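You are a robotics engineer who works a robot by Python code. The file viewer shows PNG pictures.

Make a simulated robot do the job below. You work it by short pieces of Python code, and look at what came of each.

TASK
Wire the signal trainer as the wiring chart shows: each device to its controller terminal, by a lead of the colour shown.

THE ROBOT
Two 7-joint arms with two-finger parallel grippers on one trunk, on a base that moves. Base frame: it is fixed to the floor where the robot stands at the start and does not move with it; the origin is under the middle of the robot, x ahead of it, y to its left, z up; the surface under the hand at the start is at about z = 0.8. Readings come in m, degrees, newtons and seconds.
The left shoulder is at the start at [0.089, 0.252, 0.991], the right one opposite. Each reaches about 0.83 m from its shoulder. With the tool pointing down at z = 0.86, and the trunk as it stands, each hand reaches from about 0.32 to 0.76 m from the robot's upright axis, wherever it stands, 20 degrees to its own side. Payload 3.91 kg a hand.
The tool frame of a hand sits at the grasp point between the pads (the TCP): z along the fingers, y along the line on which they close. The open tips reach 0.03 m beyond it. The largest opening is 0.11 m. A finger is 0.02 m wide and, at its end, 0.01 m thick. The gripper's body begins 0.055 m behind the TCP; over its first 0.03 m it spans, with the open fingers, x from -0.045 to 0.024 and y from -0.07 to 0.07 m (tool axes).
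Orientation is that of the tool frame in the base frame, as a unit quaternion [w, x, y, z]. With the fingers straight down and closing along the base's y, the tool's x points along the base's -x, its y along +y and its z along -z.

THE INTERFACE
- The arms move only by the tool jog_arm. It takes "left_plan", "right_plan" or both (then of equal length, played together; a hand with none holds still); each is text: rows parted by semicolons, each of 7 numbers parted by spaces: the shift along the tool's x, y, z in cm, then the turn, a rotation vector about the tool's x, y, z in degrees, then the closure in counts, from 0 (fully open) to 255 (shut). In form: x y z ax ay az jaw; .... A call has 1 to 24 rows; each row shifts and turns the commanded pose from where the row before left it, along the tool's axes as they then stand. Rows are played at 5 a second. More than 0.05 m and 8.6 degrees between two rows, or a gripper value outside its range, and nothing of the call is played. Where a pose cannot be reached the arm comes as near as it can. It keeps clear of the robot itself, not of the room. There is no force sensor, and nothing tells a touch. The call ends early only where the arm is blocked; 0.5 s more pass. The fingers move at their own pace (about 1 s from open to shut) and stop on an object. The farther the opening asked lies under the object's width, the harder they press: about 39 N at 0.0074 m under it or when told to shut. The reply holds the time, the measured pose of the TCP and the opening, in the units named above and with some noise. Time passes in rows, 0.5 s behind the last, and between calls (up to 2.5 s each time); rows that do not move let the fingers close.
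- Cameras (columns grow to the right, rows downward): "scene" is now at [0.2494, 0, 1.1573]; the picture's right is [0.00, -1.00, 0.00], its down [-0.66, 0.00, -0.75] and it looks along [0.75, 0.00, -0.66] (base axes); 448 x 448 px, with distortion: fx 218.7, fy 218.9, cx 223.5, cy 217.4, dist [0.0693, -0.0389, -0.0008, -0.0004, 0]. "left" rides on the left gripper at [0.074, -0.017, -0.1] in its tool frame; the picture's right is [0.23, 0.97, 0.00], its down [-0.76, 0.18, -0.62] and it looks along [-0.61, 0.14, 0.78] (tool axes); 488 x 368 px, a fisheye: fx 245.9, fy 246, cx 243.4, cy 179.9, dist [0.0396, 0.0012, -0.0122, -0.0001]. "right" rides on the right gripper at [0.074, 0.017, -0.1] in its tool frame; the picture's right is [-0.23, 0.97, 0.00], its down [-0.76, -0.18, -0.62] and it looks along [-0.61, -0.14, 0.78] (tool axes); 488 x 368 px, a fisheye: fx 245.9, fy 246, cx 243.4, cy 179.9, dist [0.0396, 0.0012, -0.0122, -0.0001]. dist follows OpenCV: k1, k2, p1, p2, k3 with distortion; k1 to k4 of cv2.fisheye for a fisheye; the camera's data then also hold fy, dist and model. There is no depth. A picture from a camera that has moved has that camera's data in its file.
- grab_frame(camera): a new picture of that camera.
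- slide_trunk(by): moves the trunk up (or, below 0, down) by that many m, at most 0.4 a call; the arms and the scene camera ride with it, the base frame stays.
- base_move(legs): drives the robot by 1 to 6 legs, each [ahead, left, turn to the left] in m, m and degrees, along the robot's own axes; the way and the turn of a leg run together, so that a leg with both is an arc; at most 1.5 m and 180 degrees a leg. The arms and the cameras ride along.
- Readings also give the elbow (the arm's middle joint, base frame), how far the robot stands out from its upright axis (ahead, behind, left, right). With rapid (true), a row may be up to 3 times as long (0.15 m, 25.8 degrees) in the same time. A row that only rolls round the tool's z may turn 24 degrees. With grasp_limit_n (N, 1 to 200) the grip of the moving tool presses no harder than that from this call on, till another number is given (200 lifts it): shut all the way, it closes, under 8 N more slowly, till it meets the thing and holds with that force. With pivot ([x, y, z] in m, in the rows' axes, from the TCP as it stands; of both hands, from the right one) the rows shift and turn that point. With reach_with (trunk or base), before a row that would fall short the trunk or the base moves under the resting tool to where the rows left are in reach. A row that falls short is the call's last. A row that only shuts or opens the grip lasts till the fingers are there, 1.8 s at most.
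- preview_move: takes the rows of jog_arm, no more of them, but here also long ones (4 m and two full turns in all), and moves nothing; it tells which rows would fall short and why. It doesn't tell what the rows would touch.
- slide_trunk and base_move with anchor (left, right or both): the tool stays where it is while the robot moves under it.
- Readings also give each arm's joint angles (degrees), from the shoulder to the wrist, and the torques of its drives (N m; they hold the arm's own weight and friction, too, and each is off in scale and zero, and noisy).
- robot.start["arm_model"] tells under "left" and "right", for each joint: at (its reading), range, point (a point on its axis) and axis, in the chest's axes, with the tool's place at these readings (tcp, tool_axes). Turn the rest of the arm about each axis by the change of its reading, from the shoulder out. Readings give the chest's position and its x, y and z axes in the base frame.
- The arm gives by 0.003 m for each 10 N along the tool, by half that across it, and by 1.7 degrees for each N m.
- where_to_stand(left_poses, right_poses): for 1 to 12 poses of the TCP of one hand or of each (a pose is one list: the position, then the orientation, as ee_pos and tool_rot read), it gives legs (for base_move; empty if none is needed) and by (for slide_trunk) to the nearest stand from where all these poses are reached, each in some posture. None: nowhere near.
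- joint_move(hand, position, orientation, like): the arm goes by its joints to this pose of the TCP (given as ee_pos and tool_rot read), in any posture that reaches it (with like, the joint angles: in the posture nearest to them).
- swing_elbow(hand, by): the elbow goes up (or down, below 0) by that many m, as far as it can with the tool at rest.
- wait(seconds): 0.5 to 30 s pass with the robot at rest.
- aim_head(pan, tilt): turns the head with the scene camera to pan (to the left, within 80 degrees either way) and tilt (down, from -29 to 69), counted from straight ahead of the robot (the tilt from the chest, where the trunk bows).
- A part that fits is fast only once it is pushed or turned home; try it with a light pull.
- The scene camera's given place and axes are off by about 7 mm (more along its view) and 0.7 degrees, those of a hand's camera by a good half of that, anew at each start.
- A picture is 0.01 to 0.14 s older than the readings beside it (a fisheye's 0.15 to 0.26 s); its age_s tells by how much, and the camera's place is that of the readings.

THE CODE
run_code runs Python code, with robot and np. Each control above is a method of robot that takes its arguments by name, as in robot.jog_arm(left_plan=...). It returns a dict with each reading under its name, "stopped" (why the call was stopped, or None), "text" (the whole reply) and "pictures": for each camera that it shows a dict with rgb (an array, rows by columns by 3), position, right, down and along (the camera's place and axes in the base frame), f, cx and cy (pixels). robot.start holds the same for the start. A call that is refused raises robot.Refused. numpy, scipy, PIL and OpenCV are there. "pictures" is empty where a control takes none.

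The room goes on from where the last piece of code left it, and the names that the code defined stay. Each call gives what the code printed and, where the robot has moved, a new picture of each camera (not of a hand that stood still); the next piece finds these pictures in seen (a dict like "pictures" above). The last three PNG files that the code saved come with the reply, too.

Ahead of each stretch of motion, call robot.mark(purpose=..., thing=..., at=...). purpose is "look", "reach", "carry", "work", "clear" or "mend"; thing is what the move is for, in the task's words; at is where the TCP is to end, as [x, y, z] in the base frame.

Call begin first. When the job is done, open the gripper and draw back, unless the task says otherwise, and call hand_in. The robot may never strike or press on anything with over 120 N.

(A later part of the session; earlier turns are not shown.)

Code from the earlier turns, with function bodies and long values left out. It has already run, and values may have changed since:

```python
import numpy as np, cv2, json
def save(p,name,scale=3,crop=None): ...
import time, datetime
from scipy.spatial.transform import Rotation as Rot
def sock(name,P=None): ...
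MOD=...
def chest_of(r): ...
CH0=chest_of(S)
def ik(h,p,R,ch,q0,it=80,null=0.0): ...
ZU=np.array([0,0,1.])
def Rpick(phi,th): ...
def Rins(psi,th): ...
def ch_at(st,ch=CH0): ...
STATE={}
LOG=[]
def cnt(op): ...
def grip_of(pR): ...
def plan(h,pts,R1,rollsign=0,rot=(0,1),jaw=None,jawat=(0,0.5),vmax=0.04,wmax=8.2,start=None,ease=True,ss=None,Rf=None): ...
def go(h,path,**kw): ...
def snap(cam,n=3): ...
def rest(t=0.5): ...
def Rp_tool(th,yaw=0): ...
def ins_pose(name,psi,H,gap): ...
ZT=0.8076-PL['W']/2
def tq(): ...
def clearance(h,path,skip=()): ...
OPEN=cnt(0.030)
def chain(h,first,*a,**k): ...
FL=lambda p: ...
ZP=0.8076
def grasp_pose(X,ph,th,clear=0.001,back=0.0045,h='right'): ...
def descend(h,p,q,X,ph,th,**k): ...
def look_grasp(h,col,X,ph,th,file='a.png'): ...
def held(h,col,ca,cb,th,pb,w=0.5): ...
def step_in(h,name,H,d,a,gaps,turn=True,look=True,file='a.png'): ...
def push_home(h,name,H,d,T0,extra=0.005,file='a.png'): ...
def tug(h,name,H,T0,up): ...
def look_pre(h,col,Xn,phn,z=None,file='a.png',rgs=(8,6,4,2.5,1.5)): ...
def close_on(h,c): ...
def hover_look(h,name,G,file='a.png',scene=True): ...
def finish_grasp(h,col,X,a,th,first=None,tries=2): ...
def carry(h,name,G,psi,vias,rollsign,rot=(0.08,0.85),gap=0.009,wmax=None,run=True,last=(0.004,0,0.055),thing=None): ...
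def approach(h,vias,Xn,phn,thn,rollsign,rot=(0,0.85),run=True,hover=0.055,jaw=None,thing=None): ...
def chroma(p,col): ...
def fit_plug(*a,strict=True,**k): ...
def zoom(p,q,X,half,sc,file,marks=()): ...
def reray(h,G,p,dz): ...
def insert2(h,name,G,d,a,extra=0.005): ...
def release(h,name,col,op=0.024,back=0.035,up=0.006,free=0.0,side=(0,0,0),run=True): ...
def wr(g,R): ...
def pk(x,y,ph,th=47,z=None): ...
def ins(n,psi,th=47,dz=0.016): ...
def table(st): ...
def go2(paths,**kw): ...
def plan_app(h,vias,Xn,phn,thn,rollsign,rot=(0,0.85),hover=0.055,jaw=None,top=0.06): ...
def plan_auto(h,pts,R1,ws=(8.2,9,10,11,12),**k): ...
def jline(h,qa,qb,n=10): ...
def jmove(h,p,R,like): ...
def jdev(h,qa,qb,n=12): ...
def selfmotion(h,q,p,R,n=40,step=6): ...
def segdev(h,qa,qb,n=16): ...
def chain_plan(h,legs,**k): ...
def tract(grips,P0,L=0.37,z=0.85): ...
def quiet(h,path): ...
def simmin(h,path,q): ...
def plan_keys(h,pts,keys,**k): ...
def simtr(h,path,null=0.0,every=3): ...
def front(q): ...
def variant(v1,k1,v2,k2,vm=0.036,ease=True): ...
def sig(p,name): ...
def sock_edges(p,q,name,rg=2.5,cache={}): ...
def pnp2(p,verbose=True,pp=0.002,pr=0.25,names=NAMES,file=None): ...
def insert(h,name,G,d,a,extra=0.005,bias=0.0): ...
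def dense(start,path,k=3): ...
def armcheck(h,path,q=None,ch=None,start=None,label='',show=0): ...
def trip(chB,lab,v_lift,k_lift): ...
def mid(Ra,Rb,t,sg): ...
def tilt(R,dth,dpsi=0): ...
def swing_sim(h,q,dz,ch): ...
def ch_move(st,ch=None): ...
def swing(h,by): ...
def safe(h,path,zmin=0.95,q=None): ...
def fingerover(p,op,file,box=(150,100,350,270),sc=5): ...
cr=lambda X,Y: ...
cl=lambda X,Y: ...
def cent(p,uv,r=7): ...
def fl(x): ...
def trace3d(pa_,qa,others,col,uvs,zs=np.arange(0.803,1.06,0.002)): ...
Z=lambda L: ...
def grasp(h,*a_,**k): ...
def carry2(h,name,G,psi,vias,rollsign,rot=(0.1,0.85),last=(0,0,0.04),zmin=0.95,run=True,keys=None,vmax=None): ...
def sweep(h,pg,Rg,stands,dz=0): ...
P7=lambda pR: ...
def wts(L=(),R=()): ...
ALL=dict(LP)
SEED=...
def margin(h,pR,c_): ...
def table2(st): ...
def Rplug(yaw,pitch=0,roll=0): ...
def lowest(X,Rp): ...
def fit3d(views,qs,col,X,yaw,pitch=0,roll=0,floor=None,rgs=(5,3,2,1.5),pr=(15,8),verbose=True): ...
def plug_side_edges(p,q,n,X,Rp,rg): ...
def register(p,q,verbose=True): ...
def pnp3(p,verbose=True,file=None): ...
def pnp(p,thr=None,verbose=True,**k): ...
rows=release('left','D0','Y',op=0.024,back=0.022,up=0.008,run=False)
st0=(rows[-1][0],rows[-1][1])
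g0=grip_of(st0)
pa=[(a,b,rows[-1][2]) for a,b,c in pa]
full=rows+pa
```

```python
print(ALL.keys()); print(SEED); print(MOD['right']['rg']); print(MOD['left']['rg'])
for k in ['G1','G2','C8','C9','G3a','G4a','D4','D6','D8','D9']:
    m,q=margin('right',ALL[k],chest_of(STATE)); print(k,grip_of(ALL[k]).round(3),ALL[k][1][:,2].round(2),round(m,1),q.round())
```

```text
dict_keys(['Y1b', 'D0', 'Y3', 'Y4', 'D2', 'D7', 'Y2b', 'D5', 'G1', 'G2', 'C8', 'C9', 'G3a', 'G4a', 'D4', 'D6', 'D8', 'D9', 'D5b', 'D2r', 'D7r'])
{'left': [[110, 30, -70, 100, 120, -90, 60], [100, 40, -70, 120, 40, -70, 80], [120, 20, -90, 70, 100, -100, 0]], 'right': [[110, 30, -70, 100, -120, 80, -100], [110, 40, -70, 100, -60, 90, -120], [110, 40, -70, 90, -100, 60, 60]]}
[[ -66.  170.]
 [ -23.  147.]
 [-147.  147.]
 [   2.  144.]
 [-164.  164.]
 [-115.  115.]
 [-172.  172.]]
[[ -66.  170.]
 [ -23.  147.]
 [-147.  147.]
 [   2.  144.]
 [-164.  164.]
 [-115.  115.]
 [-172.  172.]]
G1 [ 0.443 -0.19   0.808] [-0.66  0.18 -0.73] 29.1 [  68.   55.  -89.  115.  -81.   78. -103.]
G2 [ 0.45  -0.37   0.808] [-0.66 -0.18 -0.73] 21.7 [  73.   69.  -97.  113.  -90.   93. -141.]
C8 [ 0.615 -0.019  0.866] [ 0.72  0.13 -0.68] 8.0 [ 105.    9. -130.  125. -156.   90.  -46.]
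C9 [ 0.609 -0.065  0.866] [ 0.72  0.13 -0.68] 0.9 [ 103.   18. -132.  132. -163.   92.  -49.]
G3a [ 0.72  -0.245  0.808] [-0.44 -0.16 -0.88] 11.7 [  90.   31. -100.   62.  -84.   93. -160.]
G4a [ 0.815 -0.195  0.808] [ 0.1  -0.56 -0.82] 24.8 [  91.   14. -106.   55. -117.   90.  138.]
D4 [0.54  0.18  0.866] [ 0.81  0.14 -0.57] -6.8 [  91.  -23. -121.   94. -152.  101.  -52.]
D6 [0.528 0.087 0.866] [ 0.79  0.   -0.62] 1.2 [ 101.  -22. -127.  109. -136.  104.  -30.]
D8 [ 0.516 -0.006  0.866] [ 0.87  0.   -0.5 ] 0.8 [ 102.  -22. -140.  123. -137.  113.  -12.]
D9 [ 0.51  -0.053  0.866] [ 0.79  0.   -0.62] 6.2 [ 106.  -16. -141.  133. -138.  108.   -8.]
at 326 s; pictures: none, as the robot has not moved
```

```python
def Hnom(th,h='right',back=0.0045,clear=0.001):
    X=np.array([0.5,0,ZP]); pg,Rg=grasp_pose(X,0,th,h=h,back=back,clear=clear); return (Rg.T@(X-pg),Rp_tool(th))
def plan_pick(h,vias,Xn,phn,th,rollsign=0,rot=(0,0.85),hover=0.055,top=0.06,jaw=None,start=None,keys=None):
    pg,Rg=grasp_pose(Xn,phn,th,h=h); g=grip_of((pg,Rg)); jaw=OPEN if jaw is None else jaw; pts=list(vias)+([g+[0,0,hover+top]] if top else [])+[g+[0,0,hover]]
    for w in(8.2,9,10,11,12):
        k=dict(jaw=jaw,wmax=w,vmax=0.04*w/8.2,start=start)
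        pa=plan(h,pts,Rg,rollsign=rollsign,rot=rot,**k) if keys is None else plan_keys(h,pts,keys+[(rot[1],Rg,rollsign)],**k)
        if len(pa)<=24: break
    return pa,(pg,Rg,jaw),w
def plan_carry(h,name,H,psi,vias,rollsign=0,rot=(0.1,0.85),last=(0,0,0.04),start=None,keys=None):
    pi_,Ri=ins_pose(name,psi,H,0.009); g1=grip_of((pi_,Ri)); pts=list(vias)+[g1+np.array(last),g1]
    for w in (8.2,9,10,11,12):
        k=dict(wmax=w,vmax=0.04*w/8.2,start=start)
        pa=plan(h,pts,Ri,rollsign=rollsign,rot=rot,**k) if keys is None else plan_keys(h,pts,keys+[(rot[1],Ri,rollsign)],**k)
        if len(pa)<=24: break
    pe,Re_=ins_pose(name,psi,H,-0.019); return [(a,b,255) for a,b,c in pa],[(pe,Re_,255),(pe-Re_[:,2]*0.035+ZU*0.012,Re_,255)],w
Xn=np.array([0.443,-0.190,ZP]); phn=165
pa,pg_,w=plan_pick('right',[],Xn,phn,47); clearance('right',pa+[pg_]); q1=armcheck('right',pa+[pg_],show=3)
g=grip_of(pg_[:2])
for psi in (20,30,40,50):
    pc,tail,w=plan_carry('right','C8',Hnom(47),psi,[g+[0.005,0,0.05],(0.53,-0.13,0.94)],start=pg_[:2])
    clearance('right',pc+[(tail[0][0]+ZU*0.005,tail[0][1],cnt(0.022))]); armcheck('right',pc+tail,q=q1,start=pg_[:2],label=str(psi))
```

```text
clear mm: finger-table 1@12, body-table 39@12
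    2 [ 0.55 -0.26  1.15] [ 110.   68.  -62.  130.  -63.  108. -116.] [ 0.47 -0.54  1.24]
    5 [ 0.48 -0.22  1.06] [100.  66. -70. 139. -61.  95. -97.] [ 0.48 -0.54  1.21]
    8 [ 0.44 -0.19  0.96] [ 84.  62. -82. 134. -68.  85. -91.] [ 0.49 -0.52  1.15]
    11 [ 0.44 -0.19  0.86] [ 74.  58. -89. 123. -76.  80. -98.] [ 0.49 -0.51  1.11]
 right rows 13 err 0.0 max q2 68.0 min elbow z 1.08 margins [56 78 55  4 84  0 37] end [  70   55  -92  116  -80   76 -103]
clear mm: finger-box 5@15, finger-plug 17@15, finger-table 21@0, cam-box 30@15
20 right rows 17 err 0.016 max q2 63.0 min elbow z 1.09 margins [67 40 19  0  0 21 70] end [ 103   18 -127  135 -164   90  -58]
clear mm: finger-box 5@16, finger-plug 20@16, finger-table 20@0, cam-box 30@16
30 right rows 18 err 0.047 max q2 65.0 min elbow z 1.08 margins [65 48 18  0  0 31 70] end [ 105   25 -129  138 -164   80  -66]
clear mm: finger-box 5@17, finger-table 20@0, finger-plug 23@17, cam-box 34@17
40 right rows 19 err 0.049 max q2 66.0 min elbow z 1.04 margins [89 63 54  1  0 37 61] end [  68   43  -91  138 -164   72 -111]
clear mm: finger-box 5@17, finger-table 20@0, finger-plug 26@17, cam-box 40@17
50 right rows 19 err 0.015 max q2 66.0 min elbow z 1.04 margins [90 67 56  4  0 37 45] end [  63   48  -83  136 -164   60 -127]
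at 326 s; pictures: none, as the robot has not moved
```

```python
print(CH0, chest_of(STATE), STATE['stands out'])
print(len(LOG)); 
try:
    for l in LOG[-5:]: print(str(l)[:300])
except Exception as e: print(e)
```

```text
(array([0.0733, 0.0007, 1.0037]), array([[ 0.8068,  0.    ,  0.5908],
       [ 0.    ,  1.    ,  0.    ],
       [-0.5908,  0.    ,  0.8068]])) (array([ 0.2266, -0.0231,  1.2213]), array([[ 0.9456, -0.1436,  0.292 ],
       [ 0.1372,  0.9896,  0.0424],
       [-0.2951,  0.    ,  0.9555]])) [0.426, 0.28, 0.652, 0.626]
0
at 326 s; pictures: none, as the robot has not moved
```

```python
def ch_stand(x,y,hd,z):
    t=(z-1.0037)/(1.2213-1.0037); fx=0.0733+t*(0.019-0.0733); bow=36.2+t*(17.2-36.2)
    return ch_at((x,y,hd),(np.array([fx,0,z]),Rot.from_euler('y',bow,degrees=True).as_matrix()))
def mg1(h,pR,c_,seeds):
    best=(-99,None); rg=MOD[h]['rg']
    for q0 in seeds:
        q,e,P=ik(h,pR[0],pR[1],c_,q0,30,0.4); mg=np.minimum(q-rg[:,0],rg[:,1]-q).min() if e<1e-3 else -e*1e3
        if mg>best[0]: best=(mg,q,P[3][2])
    return best if len(best)==3 else (best[0],best[1],0)
PK2={'G1':grasp_pose(np.array([0.443,-0.19,ZP]),165,47),'G2':grasp_pose(np.array([0.44,-0.37,ZP]),192,47),'G3a':grasp_pose(np.array([0.72,-0.245,ZP]),200,55),'G4a':grasp_pose(np.array([0.815,-0.195,ZP]),-80,52)}
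sd={'G1':[[70,55,-90,115,-80,78,-103]],'G2':[[73,69,-97,113,-90,93,-141]],'G3a':[[90,31,-100,62,-84,93,-160]],'G4a':[[91,14,-106,55,-117,90,138]]}
sdI=[[100,10,-120,120,-140,90,-50]]
t0=time.time(); out=[]
for z in (1.22,1.11,1.0):
  for x in (0.05,0.13,0.21):
    for y in (-0.1,0.0,0.1):
      for hd in (-10,5,20):
        c_=ch_stand(x,y,hd,z); r={k:mg1('right',v,c_,sd[k])[0] for k,v in PK2.items()}
        for n,th in (('C8',47),('C9',47),('D4',50),('D9',50)):
            b=max((mg1('right',ins_pose(n,psi,Hnom(th),-0.014),c_,sdI)[0],psi) for psi in (15,40)); r[n]=b[0]; r[n+'psi']=b[1]
        out.append(((x,y,hd,z),r))
print(time.time()-t0)
key=lambda r,ks:min(r[k] for k in ks)
for ks in (['G1','G2','C8','C9'],['G1','G2','C8','C9','D9','D4'],['G1','G2','G3a','G4a','C8','C9','D9','D4']):
    print(ks)
    for st,r in sorted(out,key=lambda o:-key(o[1],ks))[:7]: print('  ',st,{k:int(v) for k,v in r.items()})
```

```text
23.31515645980835
['G1', 'G2', 'C8', 'C9']
   (0.21, -0.1, -10, 1.11) {'G1': 30, 'G2': 16, 'G3a': 1, 'G4a': -72, 'C8': 15, 'C8psi': 40, 'C9': 18, 'C9psi': 15, 'D4': -79, 'D4psi': 40, 'D9': 3, 'D9psi': 15}
   (0.13, -0.1, 5, 1.11) {'G1': 31, 'G2': 14, 'G3a': -34, 'G4a': -8, 'C8': 23, 'C8psi': 15, 'C9': 18, 'C9psi': 15, 'D4': 7, 'D4psi': 40, 'D9': 8, 'D9psi': 15}
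   (0.13, -0.1, -10, 1.11) {'G1': 27, 'G2': 13, 'G3a': -77, 'G4a': -99, 'C8': 21, 'C8psi': 40, 'C9': 20, 'C9psi': 15, 'D4': -51, 'D4psi': 40, 'D9': 14, 'D9psi': 15}
   (0.05, -0.1, -10, 1.22) {'G1': 18, 'G2': 11, 'G3a': -99, 'G4a': -99, 'C8': 22, 'C8psi': 40, 'C9': 21, 'C9psi': 40, 'D4': -79, 'D4psi': 40, 'D9': 3, 'D9psi': 15}
   (0.05, 0.0, 5, 1.22) {'G1': 24, 'G2': 11, 'G3a': -99, 'G4a': -93, 'C8': 12, 'C8psi': 40, 'C9': 13, 'C9psi': 40, 'D4': 12, 'D4psi': 15, 'D9': -13, 'D9psi': 40}
   (0.05, -0.1, 5, 1.11) {'G1': 25, 'G2': 11, 'G3a': -91, 'G4a': -72, 'C8': 23, 'C8psi': 15, 'C9': 22, 'C9psi': 40, 'D4': 11, 'D4psi': 40, 'D9': 17, 'D9psi': 15}
   (0.05, -0.1, 20, 1.11) {'G1': 29, 'G2': 10, 'G3a': -63, 'G4a': -14, 'C8': 19, 'C8psi': 15, 'C9': 15, 'C9psi': 15, 'D4': 18, 'D4psi': 40, 'D9': 5, 'D9psi': 15}
['G1', 'G2', 'C8', 'C9', 'D9', 'D4']
   (0.05, -0.1, 5, 1.11) {'G1': 25, 'G2': 11, 'G3a': -91, 'G4a': -72, 'C8': 23, 'C8psi': 15, 'C9': 22, 'C9psi': 40, 'D4': 11, 'D4psi': 40, 'D9': 17, 'D9psi': 15}
   (0.13, -0.1, 5, 1.11) {'G1': 31, 'G2': 14, 'G3a': -34, 'G4a': -8, 'C8': 23, 'C8psi': 15, 'C9': 18, 'C9psi': 15, 'D4': 7, 'D4psi': 40, 'D9': 8, 'D9psi': 15}
   (0.21, -0.1, 20, 1.22) {'G1': 22, 'G2': 19, 'G3a': 19, 'G4a': 19, 'C8': 13, 'C8psi': 15, 'C9': 8, 'C9psi': 15, 'D4': 8, 'D4psi': 40, 'D9': 7, 'D9psi': 15}
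   (0.05, 0.0, -10, 1.11) {'G1': 17, 'G2': 6, 'G3a': -99, 'G4a': -99, 'C8': 32, 'C8psi': 40, 'C9': 33, 'C9psi': 40, 'D4': 12, 'D4psi': 40, 'D9': 16, 'D9psi': 40}
   (0.13, -0.1, 5, 1.22) {'G1': 33, 'G2': 20, 'G3a': -70, 'G4a': -56, 'C8': 9, 'C8psi': 15, 'C9': 5, 'C9psi': 15, 'D4': 6, 'D4psi': 40, 'D9': 7, 'D9psi': 15}
   (0.05, -0.1, 20, 1.11) {'G1': 29, 'G2': 10, 'G3a': -63, 'G4a': -14, 'C8': 19, 'C8psi': 15, 'C9': 15, 'C9psi': 15, 'D4': 18, 'D4psi': 40, 'D9': 5, 'D9psi': 15}
   (0.05, 0.0, 5, 1.11) {'G1': 21, 'G2': 6, 'G3a': -99, 'G4a': -43, 'C8': 24, 'C8psi': 40, 'C9': 22, 'C9psi': 40, 'D4': 15, 'D4psi': 40, 'D9': 3, 'D9psi': 40}
['G1', 'G2', 'G3a', 'G4a', 'C8', 'C9', 'D9', 'D4']
   (0.21, -0.1, 20, 1.22) {'G1': 22, 'G2': 19, 'G3a': 19, 'G4a': 19, 'C8': 13, 'C8psi': 15, 'C9': 8, 'C9psi': 15, 'D4': 8, 'D4psi': 40, 'D9': 7, 'D9psi': 15}
   (0.21, -0.1, 5, 1.22) {'G1': 33, 'G2': 23, 'G3a': 5, 'G4a': 12, 'C8': 11, 'C8psi': 15, 'C9': 6, 'C9psi': 15, 'D4': 2, 'D4psi': 40, 'D9': 8, 'D9psi': 15}
   (0.21, -0.1, 5, 1.11) {'G1': 16, 'G2': 11, 'G3a': 10, 'G4a': 14, 'C8': 16, 'C8psi': 15, 'C9': 8, 'C9psi': 15, 'D4': 0, 'D4psi': 40, 'D9': 3, 'D9psi': 15}
   (0.13, -0.1, 5, 1.0) {'G1': 21, 'G2': 5, 'G3a': -3, 'G4a': 10, 'C8': 20, 'C8psi': 15, 'C9': 12, 'C9psi': 15, 'D4': 8, 'D4psi': 40, 'D9': 2, 'D9psi': 15}
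   (0.21, -0.1, 5, 1.0) {'G1': 6, 'G2': 1, 'G3a': 5, 'G4a': 10, 'C8': 11, 'C8psi': 15, 'C9': 2, 'C9psi': 15, 'D4': 1, 'D4psi': 40, 'D9': -8, 'D9psi': 15}
   (0.13, -0.1, 20, 1.11) {'G1': 18, 'G2': 15, 'G3a': 8, 'G4a': 15, 'C8': 13, 'C8psi': 15, 'C9': 5, 'C9psi': 15, 'D4': 19, 'D4psi': 40, 'D9': -9, 'D9psi': 15}
   (0.13, -0.1, 20, 1.22) {'G1': 35, 'G2': 25, 'G3a': -9, 'G4a': 13, 'C8': 8, 'C8psi': 15, 'C9': 2, 'C9psi': 15, 'D4': 6, 'D4psi': 40, 'D9': 8, 'D9psi': 15}
at 326 s; pictures: none, as the robot has not moved
```

```python
def rowt(c_,th):
    PKx={'G1':grasp_pose(np.array([0.443,-0.19,ZP]),165,th),'G2':grasp_pose(np.array([0.44,-0.37,ZP]),192,th)}
    s=' '.join('%s:%.0f'%(k,mg1('right',v,c_,sd[k])[0]) for k,v in PKx.items())
    for n in ('C8','C9','D6','D9'):
        s+=' | '+n+' '+' '.join('%.0f'%mg1('right',ins_pose(n,psi,Hnom(th),-0.014),c_,sdI+[[75,35,-95,125,-140,60,-110]])[0] for psi in (-5,15,35,55))
    return s
for st in [None,(0.21,-0.1,10,1.22),(0.15,-0.1,10,1.22),(0.15,-0.1,10,1.15),(0.15,-0.025,8,1.15)]:
    c_=chest_of(STATE) if st is None else ch_stand(*st); print(st)
    for th in (35,41,47): print('  ',th,rowt(c_,th))
```

```text
None
   35 G1:32 G2:17 | C8 25 15 9 17 | C9 17 9 6 14 | D6 9 15 15 11 | D9 10 4 -14 1
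   41 G1:33 G2:20 | C8 21 8 -5 9 | C9 17 1 -18 10 | D6 5 12 8 1 | D9 10 4 -50 -28
   47 G1:28 G2:23 | C8 17 3 -52 3 | C9 14 -13 -63 4 | D6 2 9 1 -43 | D9 10 4 -33 -43
(0.21, -0.1, 10, 1.22)
   35 G1:36 G2:20 | C8 22 22 14 17 | C9 26 18 10 15 | D6 1 8 16 16 | D9 13 13 8 3
   41 G1:34 G2:23 | C8 18 17 5 8 | C9 22 12 -1 7 | D6 -7 5 14 6 | D9 9 13 1 -33
   47 G1:30 G2:25 | C8 15 12 -17 -4 | C9 18 7 -43 -3 | D6 -20 3 8 -14 | D9 5 11 -11 -76
(0.15, -0.1, 10, 1.22)
   35 G1:31 G2:17 | C8 26 23 18 25 | C9 29 18 15 24 | D6 6 13 21 20 | D9 22 18 9 10
   41 G1:34 G2:20 | C8 24 16 8 16 | C9 25 11 5 15 | D6 3 11 14 10 | D9 17 15 -3 1
   47 G1:36 G2:23 | C8 20 10 -9 7 | C9 21 5 -25 8 | D6 1 9 6 -2 | D9 13 12 -32 -29
(0.15, -0.1, 10, 1.15)
   35 G1:31 G2:13 | C8 27 28 24 25 | C9 26 20 17 19 | D6 5 12 21 29 | D9 17 10 5 5
   41 G1:33 G2:15 | C8 24 25 17 22 | C9 25 17 14 16 | D6 3 10 21 19 | D9 16 9 3 3
   47 G1:29 G2:18 | C8 21 19 7 14 | C9 23 14 4 14 | D6 0 8 16 9 | D9 11 8 2 1
(0.15, -0.025, 8, 1.15)
   35 G1:26 G2:9 | C8 24 18 16 19 | C9 17 12 11 14 | D6 13 21 19 18 | D9 6 -3 -25 -15
   41 G1:29 G2:11 | C8 23 16 14 17 | C9 15 10 9 13 | D6 10 18 17 15 | D9 5 -12 -39 -28
   47 G1:27 G2:14 | C8 22 11 4 15 | C9 14 5 3 11 | D6 7 15 10 5 | D9 6 -16 -58 -36
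at 326 s; pictures: none, as the robot has not moved
```

```python
ch=chest_of(STATE); qR=np.array(STATE['right_joint angles'])
for th in (38,43):
  for dz in (0,-0.08,-0.16):
    q0=swing_sim('right',qR,dz,ch) if dz else qR
    pa,pg_,w=plan_pick('right',[],Xn,phn,th); q1=armcheck('right',pa+[pg_],q=q0,label='th %d dz %.2f start %s'%(th,dz,q0.round()))
    g=grip_of(pg_[:2])
    for psi in (-12,-2):
        pc,tail,w=plan_carry('right','C8',Hnom(th),psi,[g+[0.005,0,0.05],(0.53,-0.12,0.94)],start=pg_[:2])
        armcheck('right',pc+tail,q=q1,start=pg_[:2],label='      psi %d'%psi)
clearance('right',[pg_])
```

```text
th 38 dz 0.00 start [ 114.   68.  -59.  119.  -74.  115. -138.] right rows 13 err 0.0 max q2 68.0 min elbow z 1.07 margins [56 76 55  7 92  0 37] end [  69   53  -92  108  -71   80 -110]
      psi -12 right rows 17 err 0.0 max q2 58.0 min elbow z 1.08 margins [73 33 36  8 21  7 63] end [  94   10 -107  121 -139  108  -47]
      psi -2 right rows 17 err 0.0 max q2 59.0 min elbow z 1.08 margins [75 38 37  6 14 10 63] end [  91   15 -106  126 -146  105  -57]
th 38 dz -0.08 start [ 106.   66.  -49.  119.  -75.  119. -137.] right rows 13 err 0.008 max q2 67.0 min elbow z 1.07 margins [59 76 59  7 91  0 37] end [  66   53  -88  108  -72   81 -109]
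      psi -12 right rows 17 err 0.0 max q2 58.0 min elbow z 1.07 margins [75 33 38  8 19  5 64] end [  92   10 -106  121 -140  110  -48]
      psi -2 right rows 17 err 0.0 max q2 59.0 min elbow z 1.07 margins [77 38 39  6 12  9 64] end [  89   15 -105  126 -147  106  -59]
th 38 dz -0.16 start [ 106.   66.  -49.  119.  -75.  119. -137.] right rows 13 err 0.008 max q2 67.0 min elbow z 1.07 margins [59 76 59  7 91  0 37] end [  66   53  -88  108  -72   81 -109]
      psi -12 right rows 17 err 0.0 max q2 58.0 min elbow z 1.07 margins [75 33 38  8 19  5 64] end [  92   10 -106  121 -140  110  -48]
      psi -2 right rows 17 err 0.0 max q2 59.0 min elbow z 1.07 margins [77 38 39  6 12  9 64] end [  89   15 -105  126 -147  106  -59]
th 43 dz 0.00 start [ 114.   68.  -59.  119.  -74.  115. -138.] right rows 13 err 0.0 max q2 68.0 min elbow z 1.08 margins [56 77 55  6 88  0 37] end [  69   54  -92  112  -76   78 -106]
      psi -12 right rows 17 err 0.0 max q2 59.0 min elbow z 1.08 margins [73 31 34  5 17  3 67] end [  92    8 -110  121 -143  112  -45]
      psi -2 right rows 17 err 0.0 max q2 60.0 min elbow z 1.08 margins [76 36 35  3  8  6 67] end [  90   13 -109  127 -152  109  -55]
th 43 dz -0.08 start [ 106.   66.  -49.  119.  -75.  119. -137.] right rows 13 err 0.008 max q2 67.0 min elbow z 1.07 margins [59 77 59  6 87  0 37] end [  67   54  -88  112  -77   79 -106]
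      psi -12 right rows 17 err 0.0 max q2 59.0 min elbow z 1.08 margins [75 31 35  5 15  2 67] end [  90    8 -108  121 -145  113  -47]
      psi -2 right rows 17 err 0.0 max q2 60.0 min elbow z 1.08 margins [78 37 37  3  7  5 67] end [  88   14 -107  127 -153  110  -57]
th 43 dz -0.16 start [ 106.   66.  -49.  119.  -75.  119. -137.] right rows 13 err 0.008 max q2 67.0 min elbow z 1.07 margins [59 77 59  6 87  0 37] end [  67   54  -88  112  -77   79 -106]
      psi -12 right rows 17 err 0.0 max q2 59.0 min elbow z 1.08 margins [75 31 35  5 15  2 67] end [  90    8 -108  121 -145  113  -47]
      psi -2 right rows 17 err 0.0 max q2 60.0 min elbow z 1.08 margins [78 37 37  3  7  5 67] end [  88   14 -107  127 -153  110  -57]
clear mm: finger-table 1@0, body-table 33@0
at 326 s; pictures: none, as the robot has not moved
```

```python
def simq2(h,path,q,ch,start):
    rg=MOD[h]['rg']; mg=np.full(7,99.); er=0; lo=9; q2=0
    for p,R in dense(start,path,1):
        q,e,P=ik(h,p,R,ch,q,8,0.0); mg=np.minimum(mg,np.minimum(q-rg[:,0],rg[:,1]-q)); er=max(er,e); lo=min(lo,P[3][2]); q2=max(q2,q[1])
    return q,(mg.min() if er<0.002 else -er*1e3),int(mg.argmin())+1,lo
JOBS=[('G1a',(0.443,-0.19),165,'C8',0,0),('G2a',(0.44,-0.36),190,'C9',0,0),('G4a',(0.815,-0.195),-80,'D4',None,None),('G2b',(0.45,-0.36),200,'D6',0,0),('G3a',(0.72,-0.245),200,'D8',0,0),('G1b',(0.433,-0.226),170,'D9',0,0)]
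def job(c_,jb,th,psi,qp):
    nm,xy,ph,tg,_,_=jb; pg=grasp_pose(np.array([*xy,ZP]),ph,th); g=grip_of(pg); s=sock(tg)
    mid=(g+s)/2; mid[2]=0.97
    pc,tail,w=plan_carry('right',tg,Hnom(th),psi,[g+[0,0,0.06],mid],start=pg,rollsign=(-1 if nm=='G4a' else 0))
    q,e,P=ik('right',*pg,c_,qp,30,0.2)
    if e>0.002: return -99,0
    r=simq2('right',pc+tail,q,c_,pg); return r[1],r[2]
SP={'G1a':sd['G1'][0],'G1b':sd['G1'][0],'G2a':sd['G2'][0],'G2b':sd['G2'][0],'G3a':sd['G3a'][0],'G4a':sd['G4a'][0]}
t0=time.time()
for st in [None,(0.20,-0.09,10,1.22),(0.20,-0.09,18,1.22),(0.16,-0.08,8,1.22),(0.16,-0.08,8,1.16)]:
    c_=chest_of(STATE) if st is None else ch_stand(*st); print(st)
    for jb in JOBS:
        ths=(38,45) if jb[3][0]=='C' else (40,50); psis=(-8,4,16) if jb[3][0]=='C' else (-4,12,30)
        print('  ',jb[0],jb[3],' | '.join('th%d '%th+' '.join('%.0f(j%d)'%job(c_,jb,th,psi,SP[jb[0]]) for psi in psis) for th in ths))
print(time.time()-t0)
```

```text
None
   G1a C8 th38 4(j4) 2(j4) 1(j4) | th45 0(j4) -12(j4) -25(j4)
   G2a C9 th38 -4(j4) -17(j4) -23(j4) | th45 -29(j4) -47(j4) -56(j4)
   G4a D4 th40 -45(j2) -21(j2) -5(j2) | th50 -64(j2) -40(j2) -21(j2)
   G2b D6 th40 1(j4) -13(j4) -26(j4) | th50 -35(j4) -54(j4) -74(j4)
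   G3a D8 th40 -99(j0) -99(j0) -99(j0) | th50 -8(j6) -17(j6) -35(j4)
   G1b D9 th40 -64(j4) -95(j4) -115(j4) | th50 -92(j4) -137(j4) -170(j3)
(0.2, -0.09, 10, 1.22)
   G1a C8 th38 10(j4) 8(j4) 7(j4) | th45 7(j4) 4(j4) 2(j5)
   G2a C9 th38 5(j4) 3(j4) 1(j4) | th45 0(j4) -12(j4) -25(j4)
   G4a D4 th40 -93(j2) -54(j2) -16(j2) | th50 -113(j2) -69(j2) -36(j2)
   G2b D6 th40 1(j2) 4(j4) 3(j4) | th50 -18(j2) -16(j4) -25(j4)
   G3a D8 th40 -99(j0) -99(j0) -99(j0) | th50 0(j6) 0(j6) -13(j5)
   G1b D9 th40 -12(j4) -41(j4) -60(j4) | th50 -40(j4) -72(j4) -104(j4)
(0.2, -0.09, 18, 1.22)
   G1a C8 th38 4(j4) 2(j4) 0(j4) | th45 0(j4) -15(j4) -26(j4)
   G2a C9 th38 -11(j4) -26(j4) -38(j4) | th45 -38(j4) -54(j4) -70(j4)
   G4a D4 th40 -45(j2) -17(j2) 1(j2) | th50 -70(j2) -41(j2) -15(j2)
   G2b D6 th40 0(j4) -14(j4) -22(j4) | th50 -41(j4) -57(j4) -70(j4)
   G3a D8 th40 2(j6) 2(j6) 2(j4) | th50 -4(j6) -8(j6) -10(j4)
   G1b D9 th40 -52(j4) -83(j4) -110(j4) | th50 -80(j4) -116(j4) -158(j4)
(0.16, -0.08, 8, 1.22)
   G1a C8 th38 18(j6) 16(j4) 12(j5) | th45 13(j6) 9(j5) 2(j5)
   G2a C9 th38 13(j4) 10(j4) 8(j5) | th45 8(j4) 3(j5) -11(j5)
   G4a D4 th40 -99(j0) -99(j0) -99(j0) | th50 -99(j0) -99(j0) -99(j0)
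   G2b D6 th40 4(j2) 11(j6) 10(j4) | th50 1(j2) 5(j4) -8(j5)
   G3a D8 th40 -99(j0) -99(j0) -99(j0) | th50 -99(j0) -99(j0) -99(j0)
   G1b D9 th40 4(j4) 0(j4) -14(j4) | th50 -7(j4) -36(j4) -53(j4)
(0.16, -0.08, 8, 1.16)
   G1a C8 th38 14(j4) 13(j4) 12(j4) | th45 10(j6) 9(j4) 7(j4)
   G2a C9 th38 10(j6) 8(j4) 6(j4) | th45 5(j6) 3(j4) 1(j4)
   G4a D4 th40 -713(j1) -683(j2) -695(j1) | th50 -98(j2) -55(j2) -15(j2)
   G2b D6 th40 2(j2) 7(j6) 7(j6) | th50 -11(j2) 2(j4) 1(j4)
   G3a D8 th40 -99(j0) -99(j0) -99(j0) | th50 -99(j0) -99(j0) -99(j0)
   G1b D9 th40 1(j4) -17(j4) -35(j4) | th50 -19(j4) -52(j4) -80(j4)
28.755075931549072
at 326 s; pictures: none, as the robot has not moved
```

```python
pS=snap('scene',5); pr_=snap('right',5)
qS,_=pnp(pS); qr,_=pnp(pr_)
for nm,X0,a0 in (('G4a',(0.815,-0.195),-80),('G3a',(0.72,-0.245),200)):
    try: print(nm); fit3d([pS,pr_],[qS,qr],'G',np.array([*X0,ZP]),a0,0,floor=ZT)
    except Exception as e: print(e)
a=zoom(pS,qS,np.array([0.72,0.05,0.86]),55,9,'a.png'); b=zoom(pr_,qr,np.array([0.72,0.08,0.86]),55,9,'b.png')
```

```text
pnp2 scene {'D0': 38, 'D1': 40, 'D2': 48, 'D3': 43, 'D4': 48, 'D5': 48, 'D6': 48, 'D7': 48, 'D8': 33, 'D9': 19, 'C0': 33, 'C1': 27, 'C2': 39, 'C3': 39, 'C4': 39, 'C5': 40, 'C6': 41, 'C7': 41, 'C8': 48, 'C9': 48} shift [0.8 0.3 0.4] turn [-0.03  0.09  0.  ] bias [ 0.03  0.05 -0.01  0.11  0.01] med px 0.08
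pnp2 right {'D2': 40, 'D3': 42, 'D4': 48, 'D5': 48, 'D6': 48, 'D7': 48, 'D8': 48, 'C2': 30, 'C3': 25, 'C4': 22, 'C5': 37, 'C6': 26, 'C7': 38, 'C8': 48, 'C9': 48} shift [-0.2  0.5  1.3] turn [ 0.05 -0.06 -0.  ] bias [ 0.02  0.   -0.    0.18 -0.02] med px 0.07
G4a
fit3d [ 0.8113 -0.1937  0.8086] yaw,pitch,roll [-77.7   0.   29.3] sd [0.7 0.6 1.2 4.  5.9 5.6] n [28, 36] rms 0.19 lowest 0.8011 bias [0.07 0.09]
G3a
fit3d [ 0.7183 -0.2437  0.8081] yaw,pitch,roll [209.3  -2.9  -1.9] sd [0.4 0.2 0.5 1.4 3.1 5. ] n [31, 40] rms 0.2 lowest 0.8012 bias [0.24 0.29]
at 326 s; pictures: a.png, b.png
```

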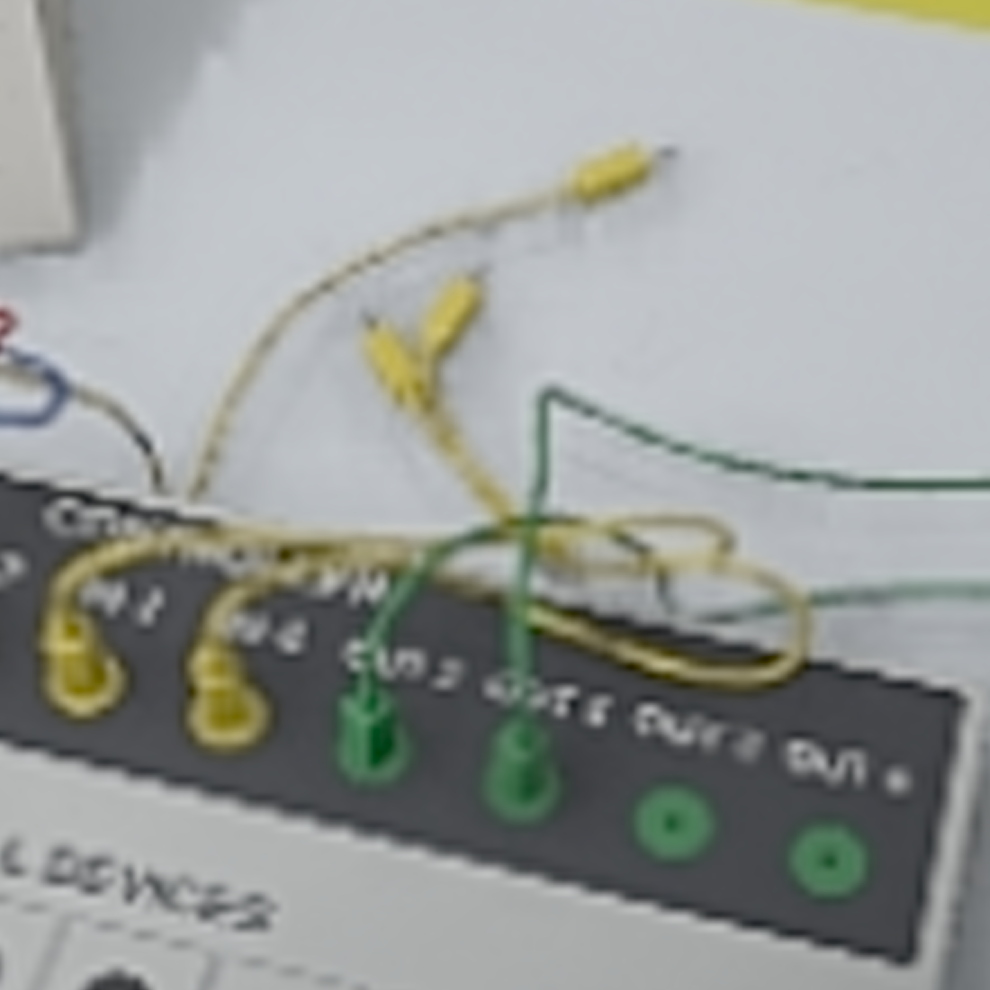

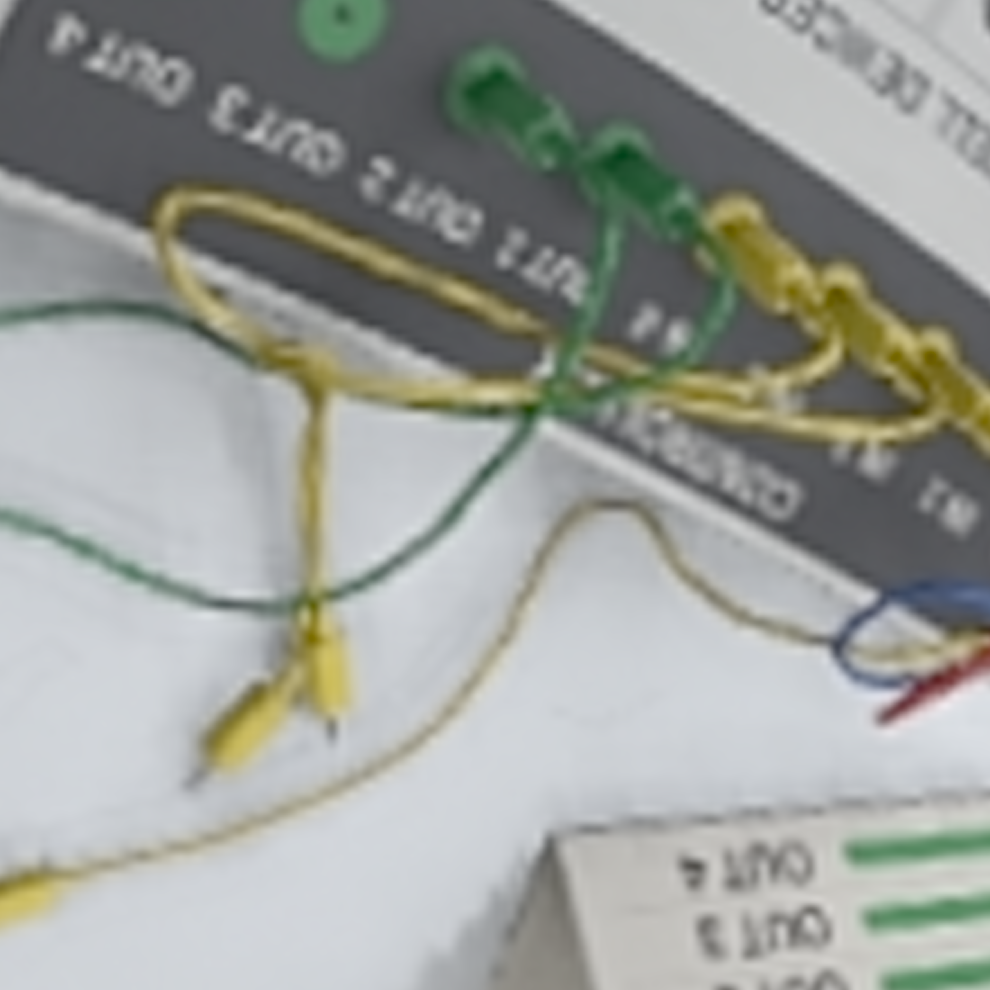

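```python
Xn=np.array([0.812,-0.194,ZP]); phn=-78
for th in (42,48):
    pa,pg_,w=plan_pick('right',[(0.72,-0.26,1.12)],Xn,phn,th,rollsign=1,rot=(0,0.88),top=0.05); q1=armcheck('right',pa+[pg_],label='th %d w %.1f'%(th,w),show=4 if th==42 else 0)
    g=grip_of(pg_[:2])
    for psi in (35,45,55,65):
        pc,tail,w=plan_carry('right','D4',Hnom(th),psi,[g+[0,0.01,0.07],(0.76,-0.05,1.02),(0.66,0.11,1.04),(0.56,0.17,0.98)],rollsign=-1,start=pg_[:2],rot=(0.1,0.88))
        armcheck('right',pc+tail,q=q1,start=pg_[:2],label='    psi %d w %.1f'%(psi,w))
```

```text
3 [ 0.67 -0.29  1.17] [114.  60. -67. 115. -83. 115. -98.] [ 0.51 -0.51  1.25]
    7 [ 0.71 -0.27  1.13] [113.  52. -75. 110. -94. 115. -52.] [ 0.54 -0.48  1.25]
    11 [ 0.74 -0.25  1.09] [ 110.   44.  -82.  103. -103.  115.   -5.] [ 0.57 -0.44  1.23]
    15 [ 0.77 -0.22  1.04] [ 106.   34.  -87.   93. -113.  115.   40.] [ 0.59 -0.39  1.21]
    19 [ 0.8  -0.21  0.98] [ 100.   25.  -90.   81. -123.  115.   84.] [ 0.61 -0.34  1.18]
    23 [ 0.81 -0.2   0.92] [  92.   17.  -90.   68. -134.  115.  127.] [ 0.6  -0.29  1.13]
th 42 w 12.0 right rows 27 err 0.0 max q2 67.0 min elbow z 1.07 margins [56 32 54 26 24  0 37] end [  82    9  -93   49 -140  102  134]
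    psi 35 w 12.0 right rows 30 err 0.0 max q2 17.0 min elbow z 1.08 margins [51  7 22 30 18  3 38] end [ 110  -15 -121  113 -143   76  -60]
    psi 45 w 12.0 right rows 31 err 0.0 max q2 18.0 min elbow z 1.08 margins [53 13 24 27 12  3 38] end [ 108   -8 -120  116 -149   71  -70]
    psi 55 w 12.0 right rows 32 err 0.0 max q2 18.0 min elbow z 1.08 margins [57 20 27 26  8  4 38] end [ 104   -1 -117  118 -153   65  -84]
    psi 65 w 12.0 right rows 33 err 0.0 max q2 18.0 min elbow z 1.08 margins [61 26 32 26  9  4 38] end [  98    7 -113  118 -152   58 -102]
th 48 w 12.0 right rows 27 err 0.0 max q2 67.0 min elbow z 1.07 margins [56 35 62 26 22  0 37] end [  80   12  -85   54 -142  102  132]
    psi 35 w 12.0 right rows 30 err 0.0 max q2 20.0 min elbow z 1.07 margins [50  4 18 28 12  3 40] end [ 110  -18 -125  115 -149   80  -53]
    psi 45 w 12.0 right rows 31 err 0.0 max q2 20.0 min elbow z 1.07 margins [53 11 20 25  4  4 40] end [ 107  -10 -124  118 -158   75  -64]
    psi 55 w 12.0 right rows 32 err 0.008 max q2 21.0 min elbow z 1.07 margins [58 20 24 24  0  4 40] end [ 103   -1 -121  120 -163   67  -77]
    psi 65 w 12.0 right rows 33 err 0.009 max q2 21.0 min elbow z 1.07 margins [63 28 32 24  0  4 40] end [  95    9 -114  120 -164   58  -99]
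at 326 s; pictures: none, as the robot has not moved
```

```python
def Rtilt(hx,dirn,tilt):
    d=np.array([np.cos(np.radians(dirn)),np.sin(np.radians(dirn)),0]); return Rot.from_rotvec(np.cross(-ZU,d)*np.radians(tilt)).as_matrix()@Rpick(hx,90)
WS=(8.2,9,10,11,12,13,14,15,16,17)
def plan_pick(h,vias,Xn,phn,th,rollsign=0,rot=(0,0.85),hover=0.055,top=0.06,jaw=None,start=None,keys=None):
    pg,Rg=grasp_pose(Xn,phn,th,h=h); g=grip_of((pg,Rg)); jaw=OPEN if jaw is None else jaw; pts=list(vias)+([g+[0,0,hover+top]] if top else [])+[g+[0,0,hover]]
    for w in WS:
        k=dict(jaw=jaw,wmax=w,vmax=min(0.05,0.04*w/8.2),start=start)
        pa=plan(h,pts,Rg,rollsign=rollsign,rot=rot,**k) if keys is None else plan_keys(h,pts,keys+[(rot[1],Rg,rollsign)],**k)
        if len(pa)<=24: break
    return pa,(pg,Rg,jaw),w
def plan_carry(h,name,H,psi,vias,rollsign=0,rot=(0.1,0.85),last=(0,0,0.04),start=None,keys=None,ws=WS):
    pi_,Ri=ins_pose(name,psi,H,0.009); g1=grip_of((pi_,Ri)); pts=list(vias)+[g1+np.array(last),g1]
    for w in ws:
        k=dict(wmax=w,vmax=min(0.05,0.04*w/8.2),start=start)
        pa=plan(h,pts,Ri,rollsign=rollsign,rot=rot,**k) if keys is None else plan_keys(h,pts,keys+[(rot[1],Ri,rollsign)],**k)
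        if len(pa)<=24: break
    pe,Re_=ins_pose(name,psi,H,-0.019); return [(a,b,255) for a,b,c in pa],[(pe,Re_,255),(pe-Re_[:,2]*0.035+ZU*0.012,Re_,255)],w
th=43
pa,pg_,w=plan_pick('right',[(0.73,-0.26,1.10)],Xn,phn,th,rollsign=0,rot=(0,0.9),top=0.05,keys=[(0.3,Rtilt(110,20,24),0),(0.65,Rtilt(5,-10,30),0)]); q1=armcheck('right',pa+[pg_],label='th %d w %.1f'%(th,w),show=3); clearance('right',pa+[pg_])
g=grip_of(pg_[:2])
for psi in (40,48):
    pc,tail,w=plan_carry('right','D4',Hnom(th),psi,[g+[0,0.01,0.07],(0.76,-0.05,1.01),(0.67,0.11,1.03),(0.56,0.17,0.98)],start=pg_[:2],rot=(0.05,0.92),keys=[(0.35,Rtilt(25,0,32),0),(0.65,Rtilt(130,35,32),0)])
    armcheck('right',pc+tail,q=q1,start=pg_[:2],label='    psi %d w %.1f'%(psi,w),show=3 if psi==40 else 0); clearance('right',pc+[(tail[0][0]+ZU*0.005,tail[0][1],cnt(0.022))])
```

```text
2 [ 0.66 -0.29  1.17] [ 111.   68.  -62.  119.  -81.  107. -109.] [ 0.47 -0.54  1.24]
    5 [ 0.7  -0.28  1.14] [107.  68. -65. 121. -90.  96. -73.] [ 0.47 -0.54  1.23]
    8 [ 0.73 -0.26  1.11] [ 102.   66.  -67.  121. -101.   90.  -34.] [ 0.48 -0.54  1.21]
    11 [ 0.75 -0.24  1.06] [  97.   60.  -70.  119. -112.   90.    7.] [ 0.51 -0.51  1.19]
    14 [ 0.78 -0.22  1.02] [  91.   52.  -71.  114. -124.   91.   47.] [ 0.54 -0.48  1.16]
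    17 [ 0.8  -0.21  0.97] [  87.   38.  -73.  102. -135.  104.   82.] [ 0.57 -0.41  1.13]
    20 [ 0.81 -0.2   0.93] [  85.   23.  -75.   80. -144.  115.  112.] [ 0.59 -0.33  1.1 ]
    23 [ 0.81 -0.2   0.87] [  82.   13.  -82.   60. -147.  112.  130.] [ 0.59 -0.27  1.08]
th 43 w 13.0 right rows 25 err 0.007 max q2 68.0 min elbow z 1.06 margins [56 32 63 23 15  0 37] end [  79    9  -84   50 -149  104  130]
clear mm: finger-table 1@24, body-table 33@24
    2 [ 0.81 -0.18  0.89] [  85.   24.  -83.   81. -140.  105.  106.] [ 0.59 -0.33  1.1 ]
    5 [ 0.79 -0.13  0.96] [  93.   31.  -82.  100. -132.   98.   77.] [ 0.59 -0.37  1.15]
    8 [ 0.76 -0.05  1.01] [  99.   30.  -84.  109. -127.   90.   48.] [ 0.6  -0.36  1.18]
    11 [0.73 0.02 1.02] [ 105.   22.  -88.  108. -122.   84.   16.] [ 0.61 -0.32  1.2 ]
    14 [0.68 0.09 1.03] [ 109.   14.  -92.  107. -119.   77.  -16.] [ 0.62 -0.27  1.23]
    17 [0.62 0.14 1.02] [ 113.    6.  -99.  111. -124.   74.  -40.] [ 0.61 -0.22  1.25]
    20 [0.56 0.17 0.98] [ 117.   -6. -110.  115. -133.   71.  -58.] [ 0.59 -0.16  1.26]
    23 [0.54 0.18 0.89] [ 111.  -15. -124.  110. -146.   69.  -63.] [ 0.58 -0.12  1.22]
    psi 40 w 14.0 right rows 26 err 0.0 max q2 31.0 min elbow z 1.06 margins [52  7 20 29 15  9 44] end [ 112  -14 -123  115 -146   73  -60]
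clear mm: finger-box 5@24, finger-table 17@0, finger-plug 23@24
    psi 48 w 14.0 right rows 26 err 0.0 max q2 31.0 min elbow z 1.06 margins [53 12 20 27 10  9 44] end [ 111   -9 -123  117 -151   67  -67]
clear mm: finger-box 5@24, finger-table 18@0, finger-plug 26@24, cam-box 40@24
at 326 s; pictures: none, as the robot has not moved
```

```python
th=42
pa,pg_,w=plan_pick('right',[(0.73,-0.26,1.09)],Xn,phn,th,rollsign=0,rot=(0,1.0),top=0.05,hover=0.05,keys=[(0.3,Rtilt(110,20,22),0),(0.62,Rtilt(10,-5,28),0),(0.85,Rtilt(-52,-45,42),0)]); q1=armcheck('right',pa+[pg_],label='th %d w %.1f'%(th,w),show=3); clearance('right',pa+[pg_])
print(safe('right',pa+[pg_]))
```

```text
2 [ 0.66 -0.29  1.17] [ 111.   68.  -62.  119.  -81.  107. -109.] [ 0.47 -0.54  1.24]
    5 [ 0.69 -0.28  1.14] [107.  68. -65. 120. -90.  97. -72.] [ 0.47 -0.54  1.23]
    8 [ 0.72 -0.26  1.1 ] [ 102.   66.  -68.  120. -100.   90.  -32.] [ 0.48 -0.53  1.21]
    11 [ 0.75 -0.25  1.06] [  97.   60.  -70.  118. -111.   89.    9.] [ 0.51 -0.51  1.19]
    14 [ 0.78 -0.22  1.01] [  91.   53.  -71.  114. -123.   90.   49.] [ 0.53 -0.49  1.16]
    17 [ 0.8  -0.2   0.96] [  85.   40.  -74.  104. -140.  100.   88.] [ 0.56 -0.42  1.12]
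    20 [ 0.81 -0.2   0.9 ] [  80.   24.  -76.   84. -153.  111.  119.] [ 0.58 -0.34  1.08]
    23 [ 0.81 -0.2   0.81] [  76.    8.  -77.   49. -156.  106.  127.] [ 0.57 -0.25  1.05]
th 42 w 13.0 right rows 24 err 0.0 max q2 68.0 min elbow z 1.05 margins [56 31 70 23  8  1 37] end [  76    8  -77   49 -156  106  127]
clear mm: finger-table 1@23, body-table 31@23
check: elbow z 1.047 margin 0.9 end [  76    8  -77   49 -156  106  127] every row is in reach
True
at 326 s; pictures: scene
```

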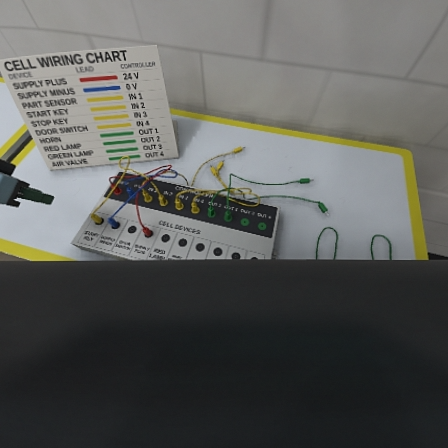

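```python
pa,pg_,w=plan_pick('right',[(0.73,-0.26,1.09)],Xn,phn,th,rollsign=0,rot=(0,1.0),top=0.05,hover=0.05,keys=[(0.3,Rtilt(110,20,13),0),(0.62,Rtilt(10,-15,19),0),(0.85,Rtilt(-52,-55,39),0)]); q1=armcheck('right',pa+[pg_],label='th %d w %.1f'%(th,w),show=3); clearance('right',pa+[pg_])
if safe('right',pa+[pg_]):
    robot.mark(purpose='reach',thing='free plug of the green lead in OUT 2',at=FL(pg_[0])); go('right',pa,rapid=True); rest()
    p=snap('right',5); save(p,'r.png',2); q,ob=pnp(p,thr=0.95)
    X,A3=fit3d([p],[q],'G',Xn,phn,0,floor=ZT); zoom(p,q,X,60,7,'a.png')
```

```text
2 [ 0.66 -0.29  1.17] [ 112.   66.  -63.  117.  -80.  109. -108.] [ 0.48 -0.54  1.24]
    5 [ 0.69 -0.28  1.14] [108.  64. -67. 115. -87. 103. -72.] [ 0.49 -0.53  1.23]
    8 [ 0.72 -0.26  1.1 ] [105.  61. -70. 113. -94.  98. -34.] [ 0.51 -0.52  1.22]
    11 [ 0.75 -0.25  1.06] [ 101.   56.  -73.  110. -104.   96.    6.] [ 0.53 -0.49  1.2 ]
    14 [ 0.78 -0.22  1.01] [  96.   49.  -74.  106. -113.   94.   46.] [ 0.55 -0.47  1.18]
    17 [ 0.8  -0.21  0.96] [  91.   37.  -78.   97. -129.  102.   85.] [ 0.58 -0.41  1.14]
    20 [ 0.81 -0.2   0.91] [  85.   24.  -82.   81. -144.  110.  119.] [ 0.59 -0.33  1.1 ]
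    23 [ 0.81 -0.2   0.81] [  79.    9.  -84.   49. -149.  105.  130.] [ 0.58 -0.25  1.06]
th 42 w 13.0 right rows 24 err 0.0 max q2 68.0 min elbow z 1.06 margins [56 32 63 25 15  1 37] end [  79    9  -84   49 -149  105  130]
clear mm: finger-table 1@23, body-table 31@23
check: elbow z 1.058 margin 0.6 end [  79    9  -84   49 -149  105  130] every row is in reach
t 331.4 tcp [ 0.8061 -0.1752  0.879 ] err mm [-1.8  0.9 -0.1] deg [-0.   0.   0.1] open 0.0297 q [90.9, 12.5, -100.8, 59.8, -129.5, 105.8, 137.7] stop None
no sockets
no socket edges
fit3d [ 0.8118 -0.1959  0.8073] yaw,pitch,roll [-77.5  -0.   -1.1] sd [0.2 0.3 1.1 0.5 4.5 1.6] n [112] rms 0.17 lowest 0.801 bias [0.09]
at 332 s; pictures: scene, right, r.png, a.png
```

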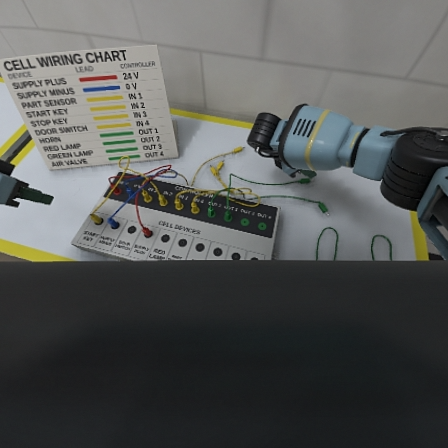

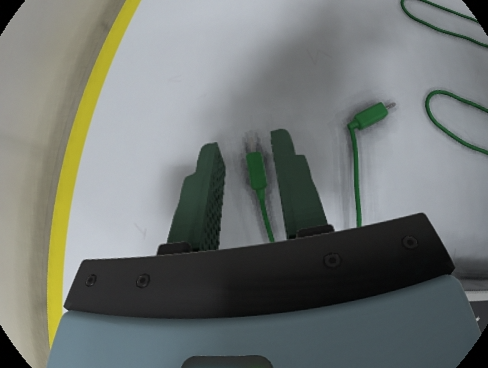

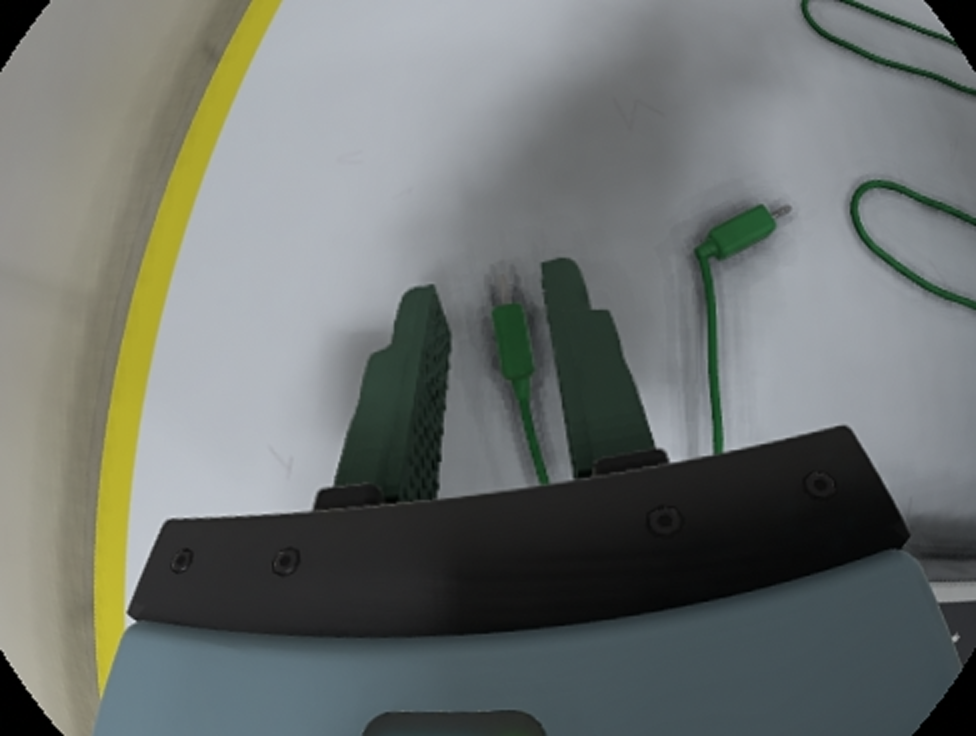

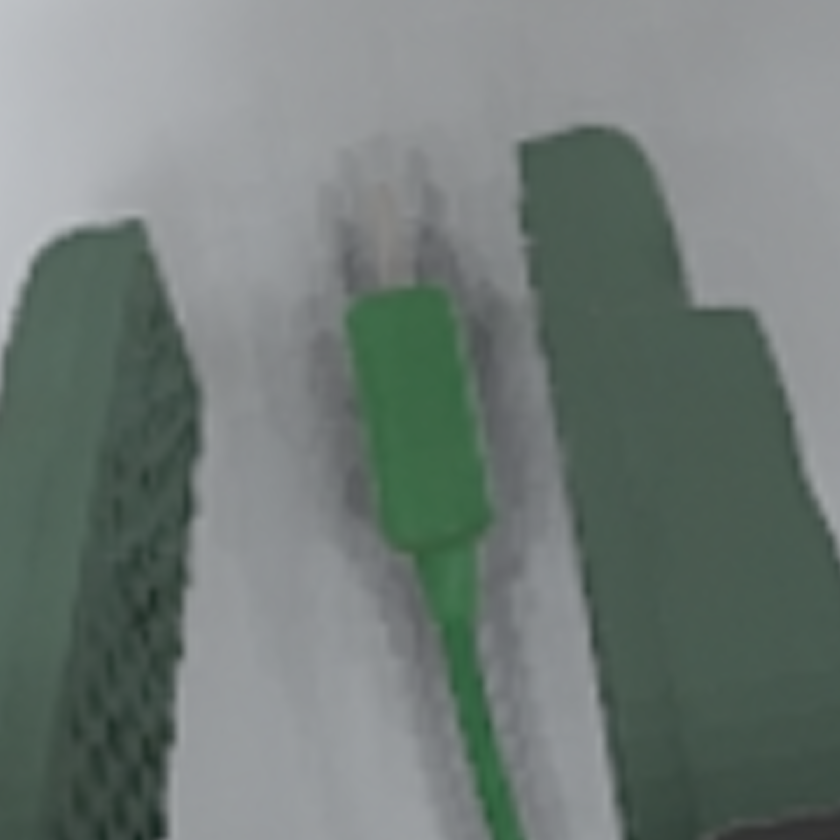

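```python
p,q,X,a=look_pre('right','G',np.array([0.8118,-0.1959,ZP]),-77.5)
G=grasp('right','G',p,q,X,a,th,clear=0.0005)
if G: save(G['p'],'r.png',2); print(G['c0']*1e3,G['H'][0]*1e3,G['th'])
```

```text
no sockets
no socket edges
plug [ 0.8117 -0.1958  0.8076] -77.4 rms 0.2 n 113 | free z [ 0.812  -0.1963  0.8054] 0.15
clear mm: finger-table 0@0, body-table 31@0
t 333.7 tcp [ 0.8098 -0.1782  0.8306] err mm [ 1.1 -1.4  0.1] deg [-0.   0.  -0.2] open 0.0297 q [86.4, 8.8, -102.3, 50.5, -131.6, 99.6, 136.3] stop None
no sockets
no socket edges
plug in tool (along,across,up mm): by height [ 16.8  -1.  -22.9] by size [ 16.5  -1.1 -22. ] rms 0.19 0.18 th 42.0 yaw -0.2
finger tip above the support mm 1.5
behind face 2.7, above support 1.5, across -1.1 mm
t 334.8 tcp [ 0.8097 -0.1782  0.8305] err mm [ 1.  -1.4 -0. ] deg [-0.   0.  -0.2] open 0.0118 q [86.4, 8.8, -102.3, 50.5, -131.6, 99.6, 136.3] stop None
no sockets
no socket edges
no sockets
no socket edges
hand rose mm -0.0 opening 0.0118
in hand: along, across, up, yaw [-0.04  0.35  0.01 -0.01] n 38 rms 0.17
[-5.3076 -0.25   27.0463] [-5.3258 -0.25   27.0129] 41.98248565004572
at 335 s; pictures: scene, right, a.png, r.png
```

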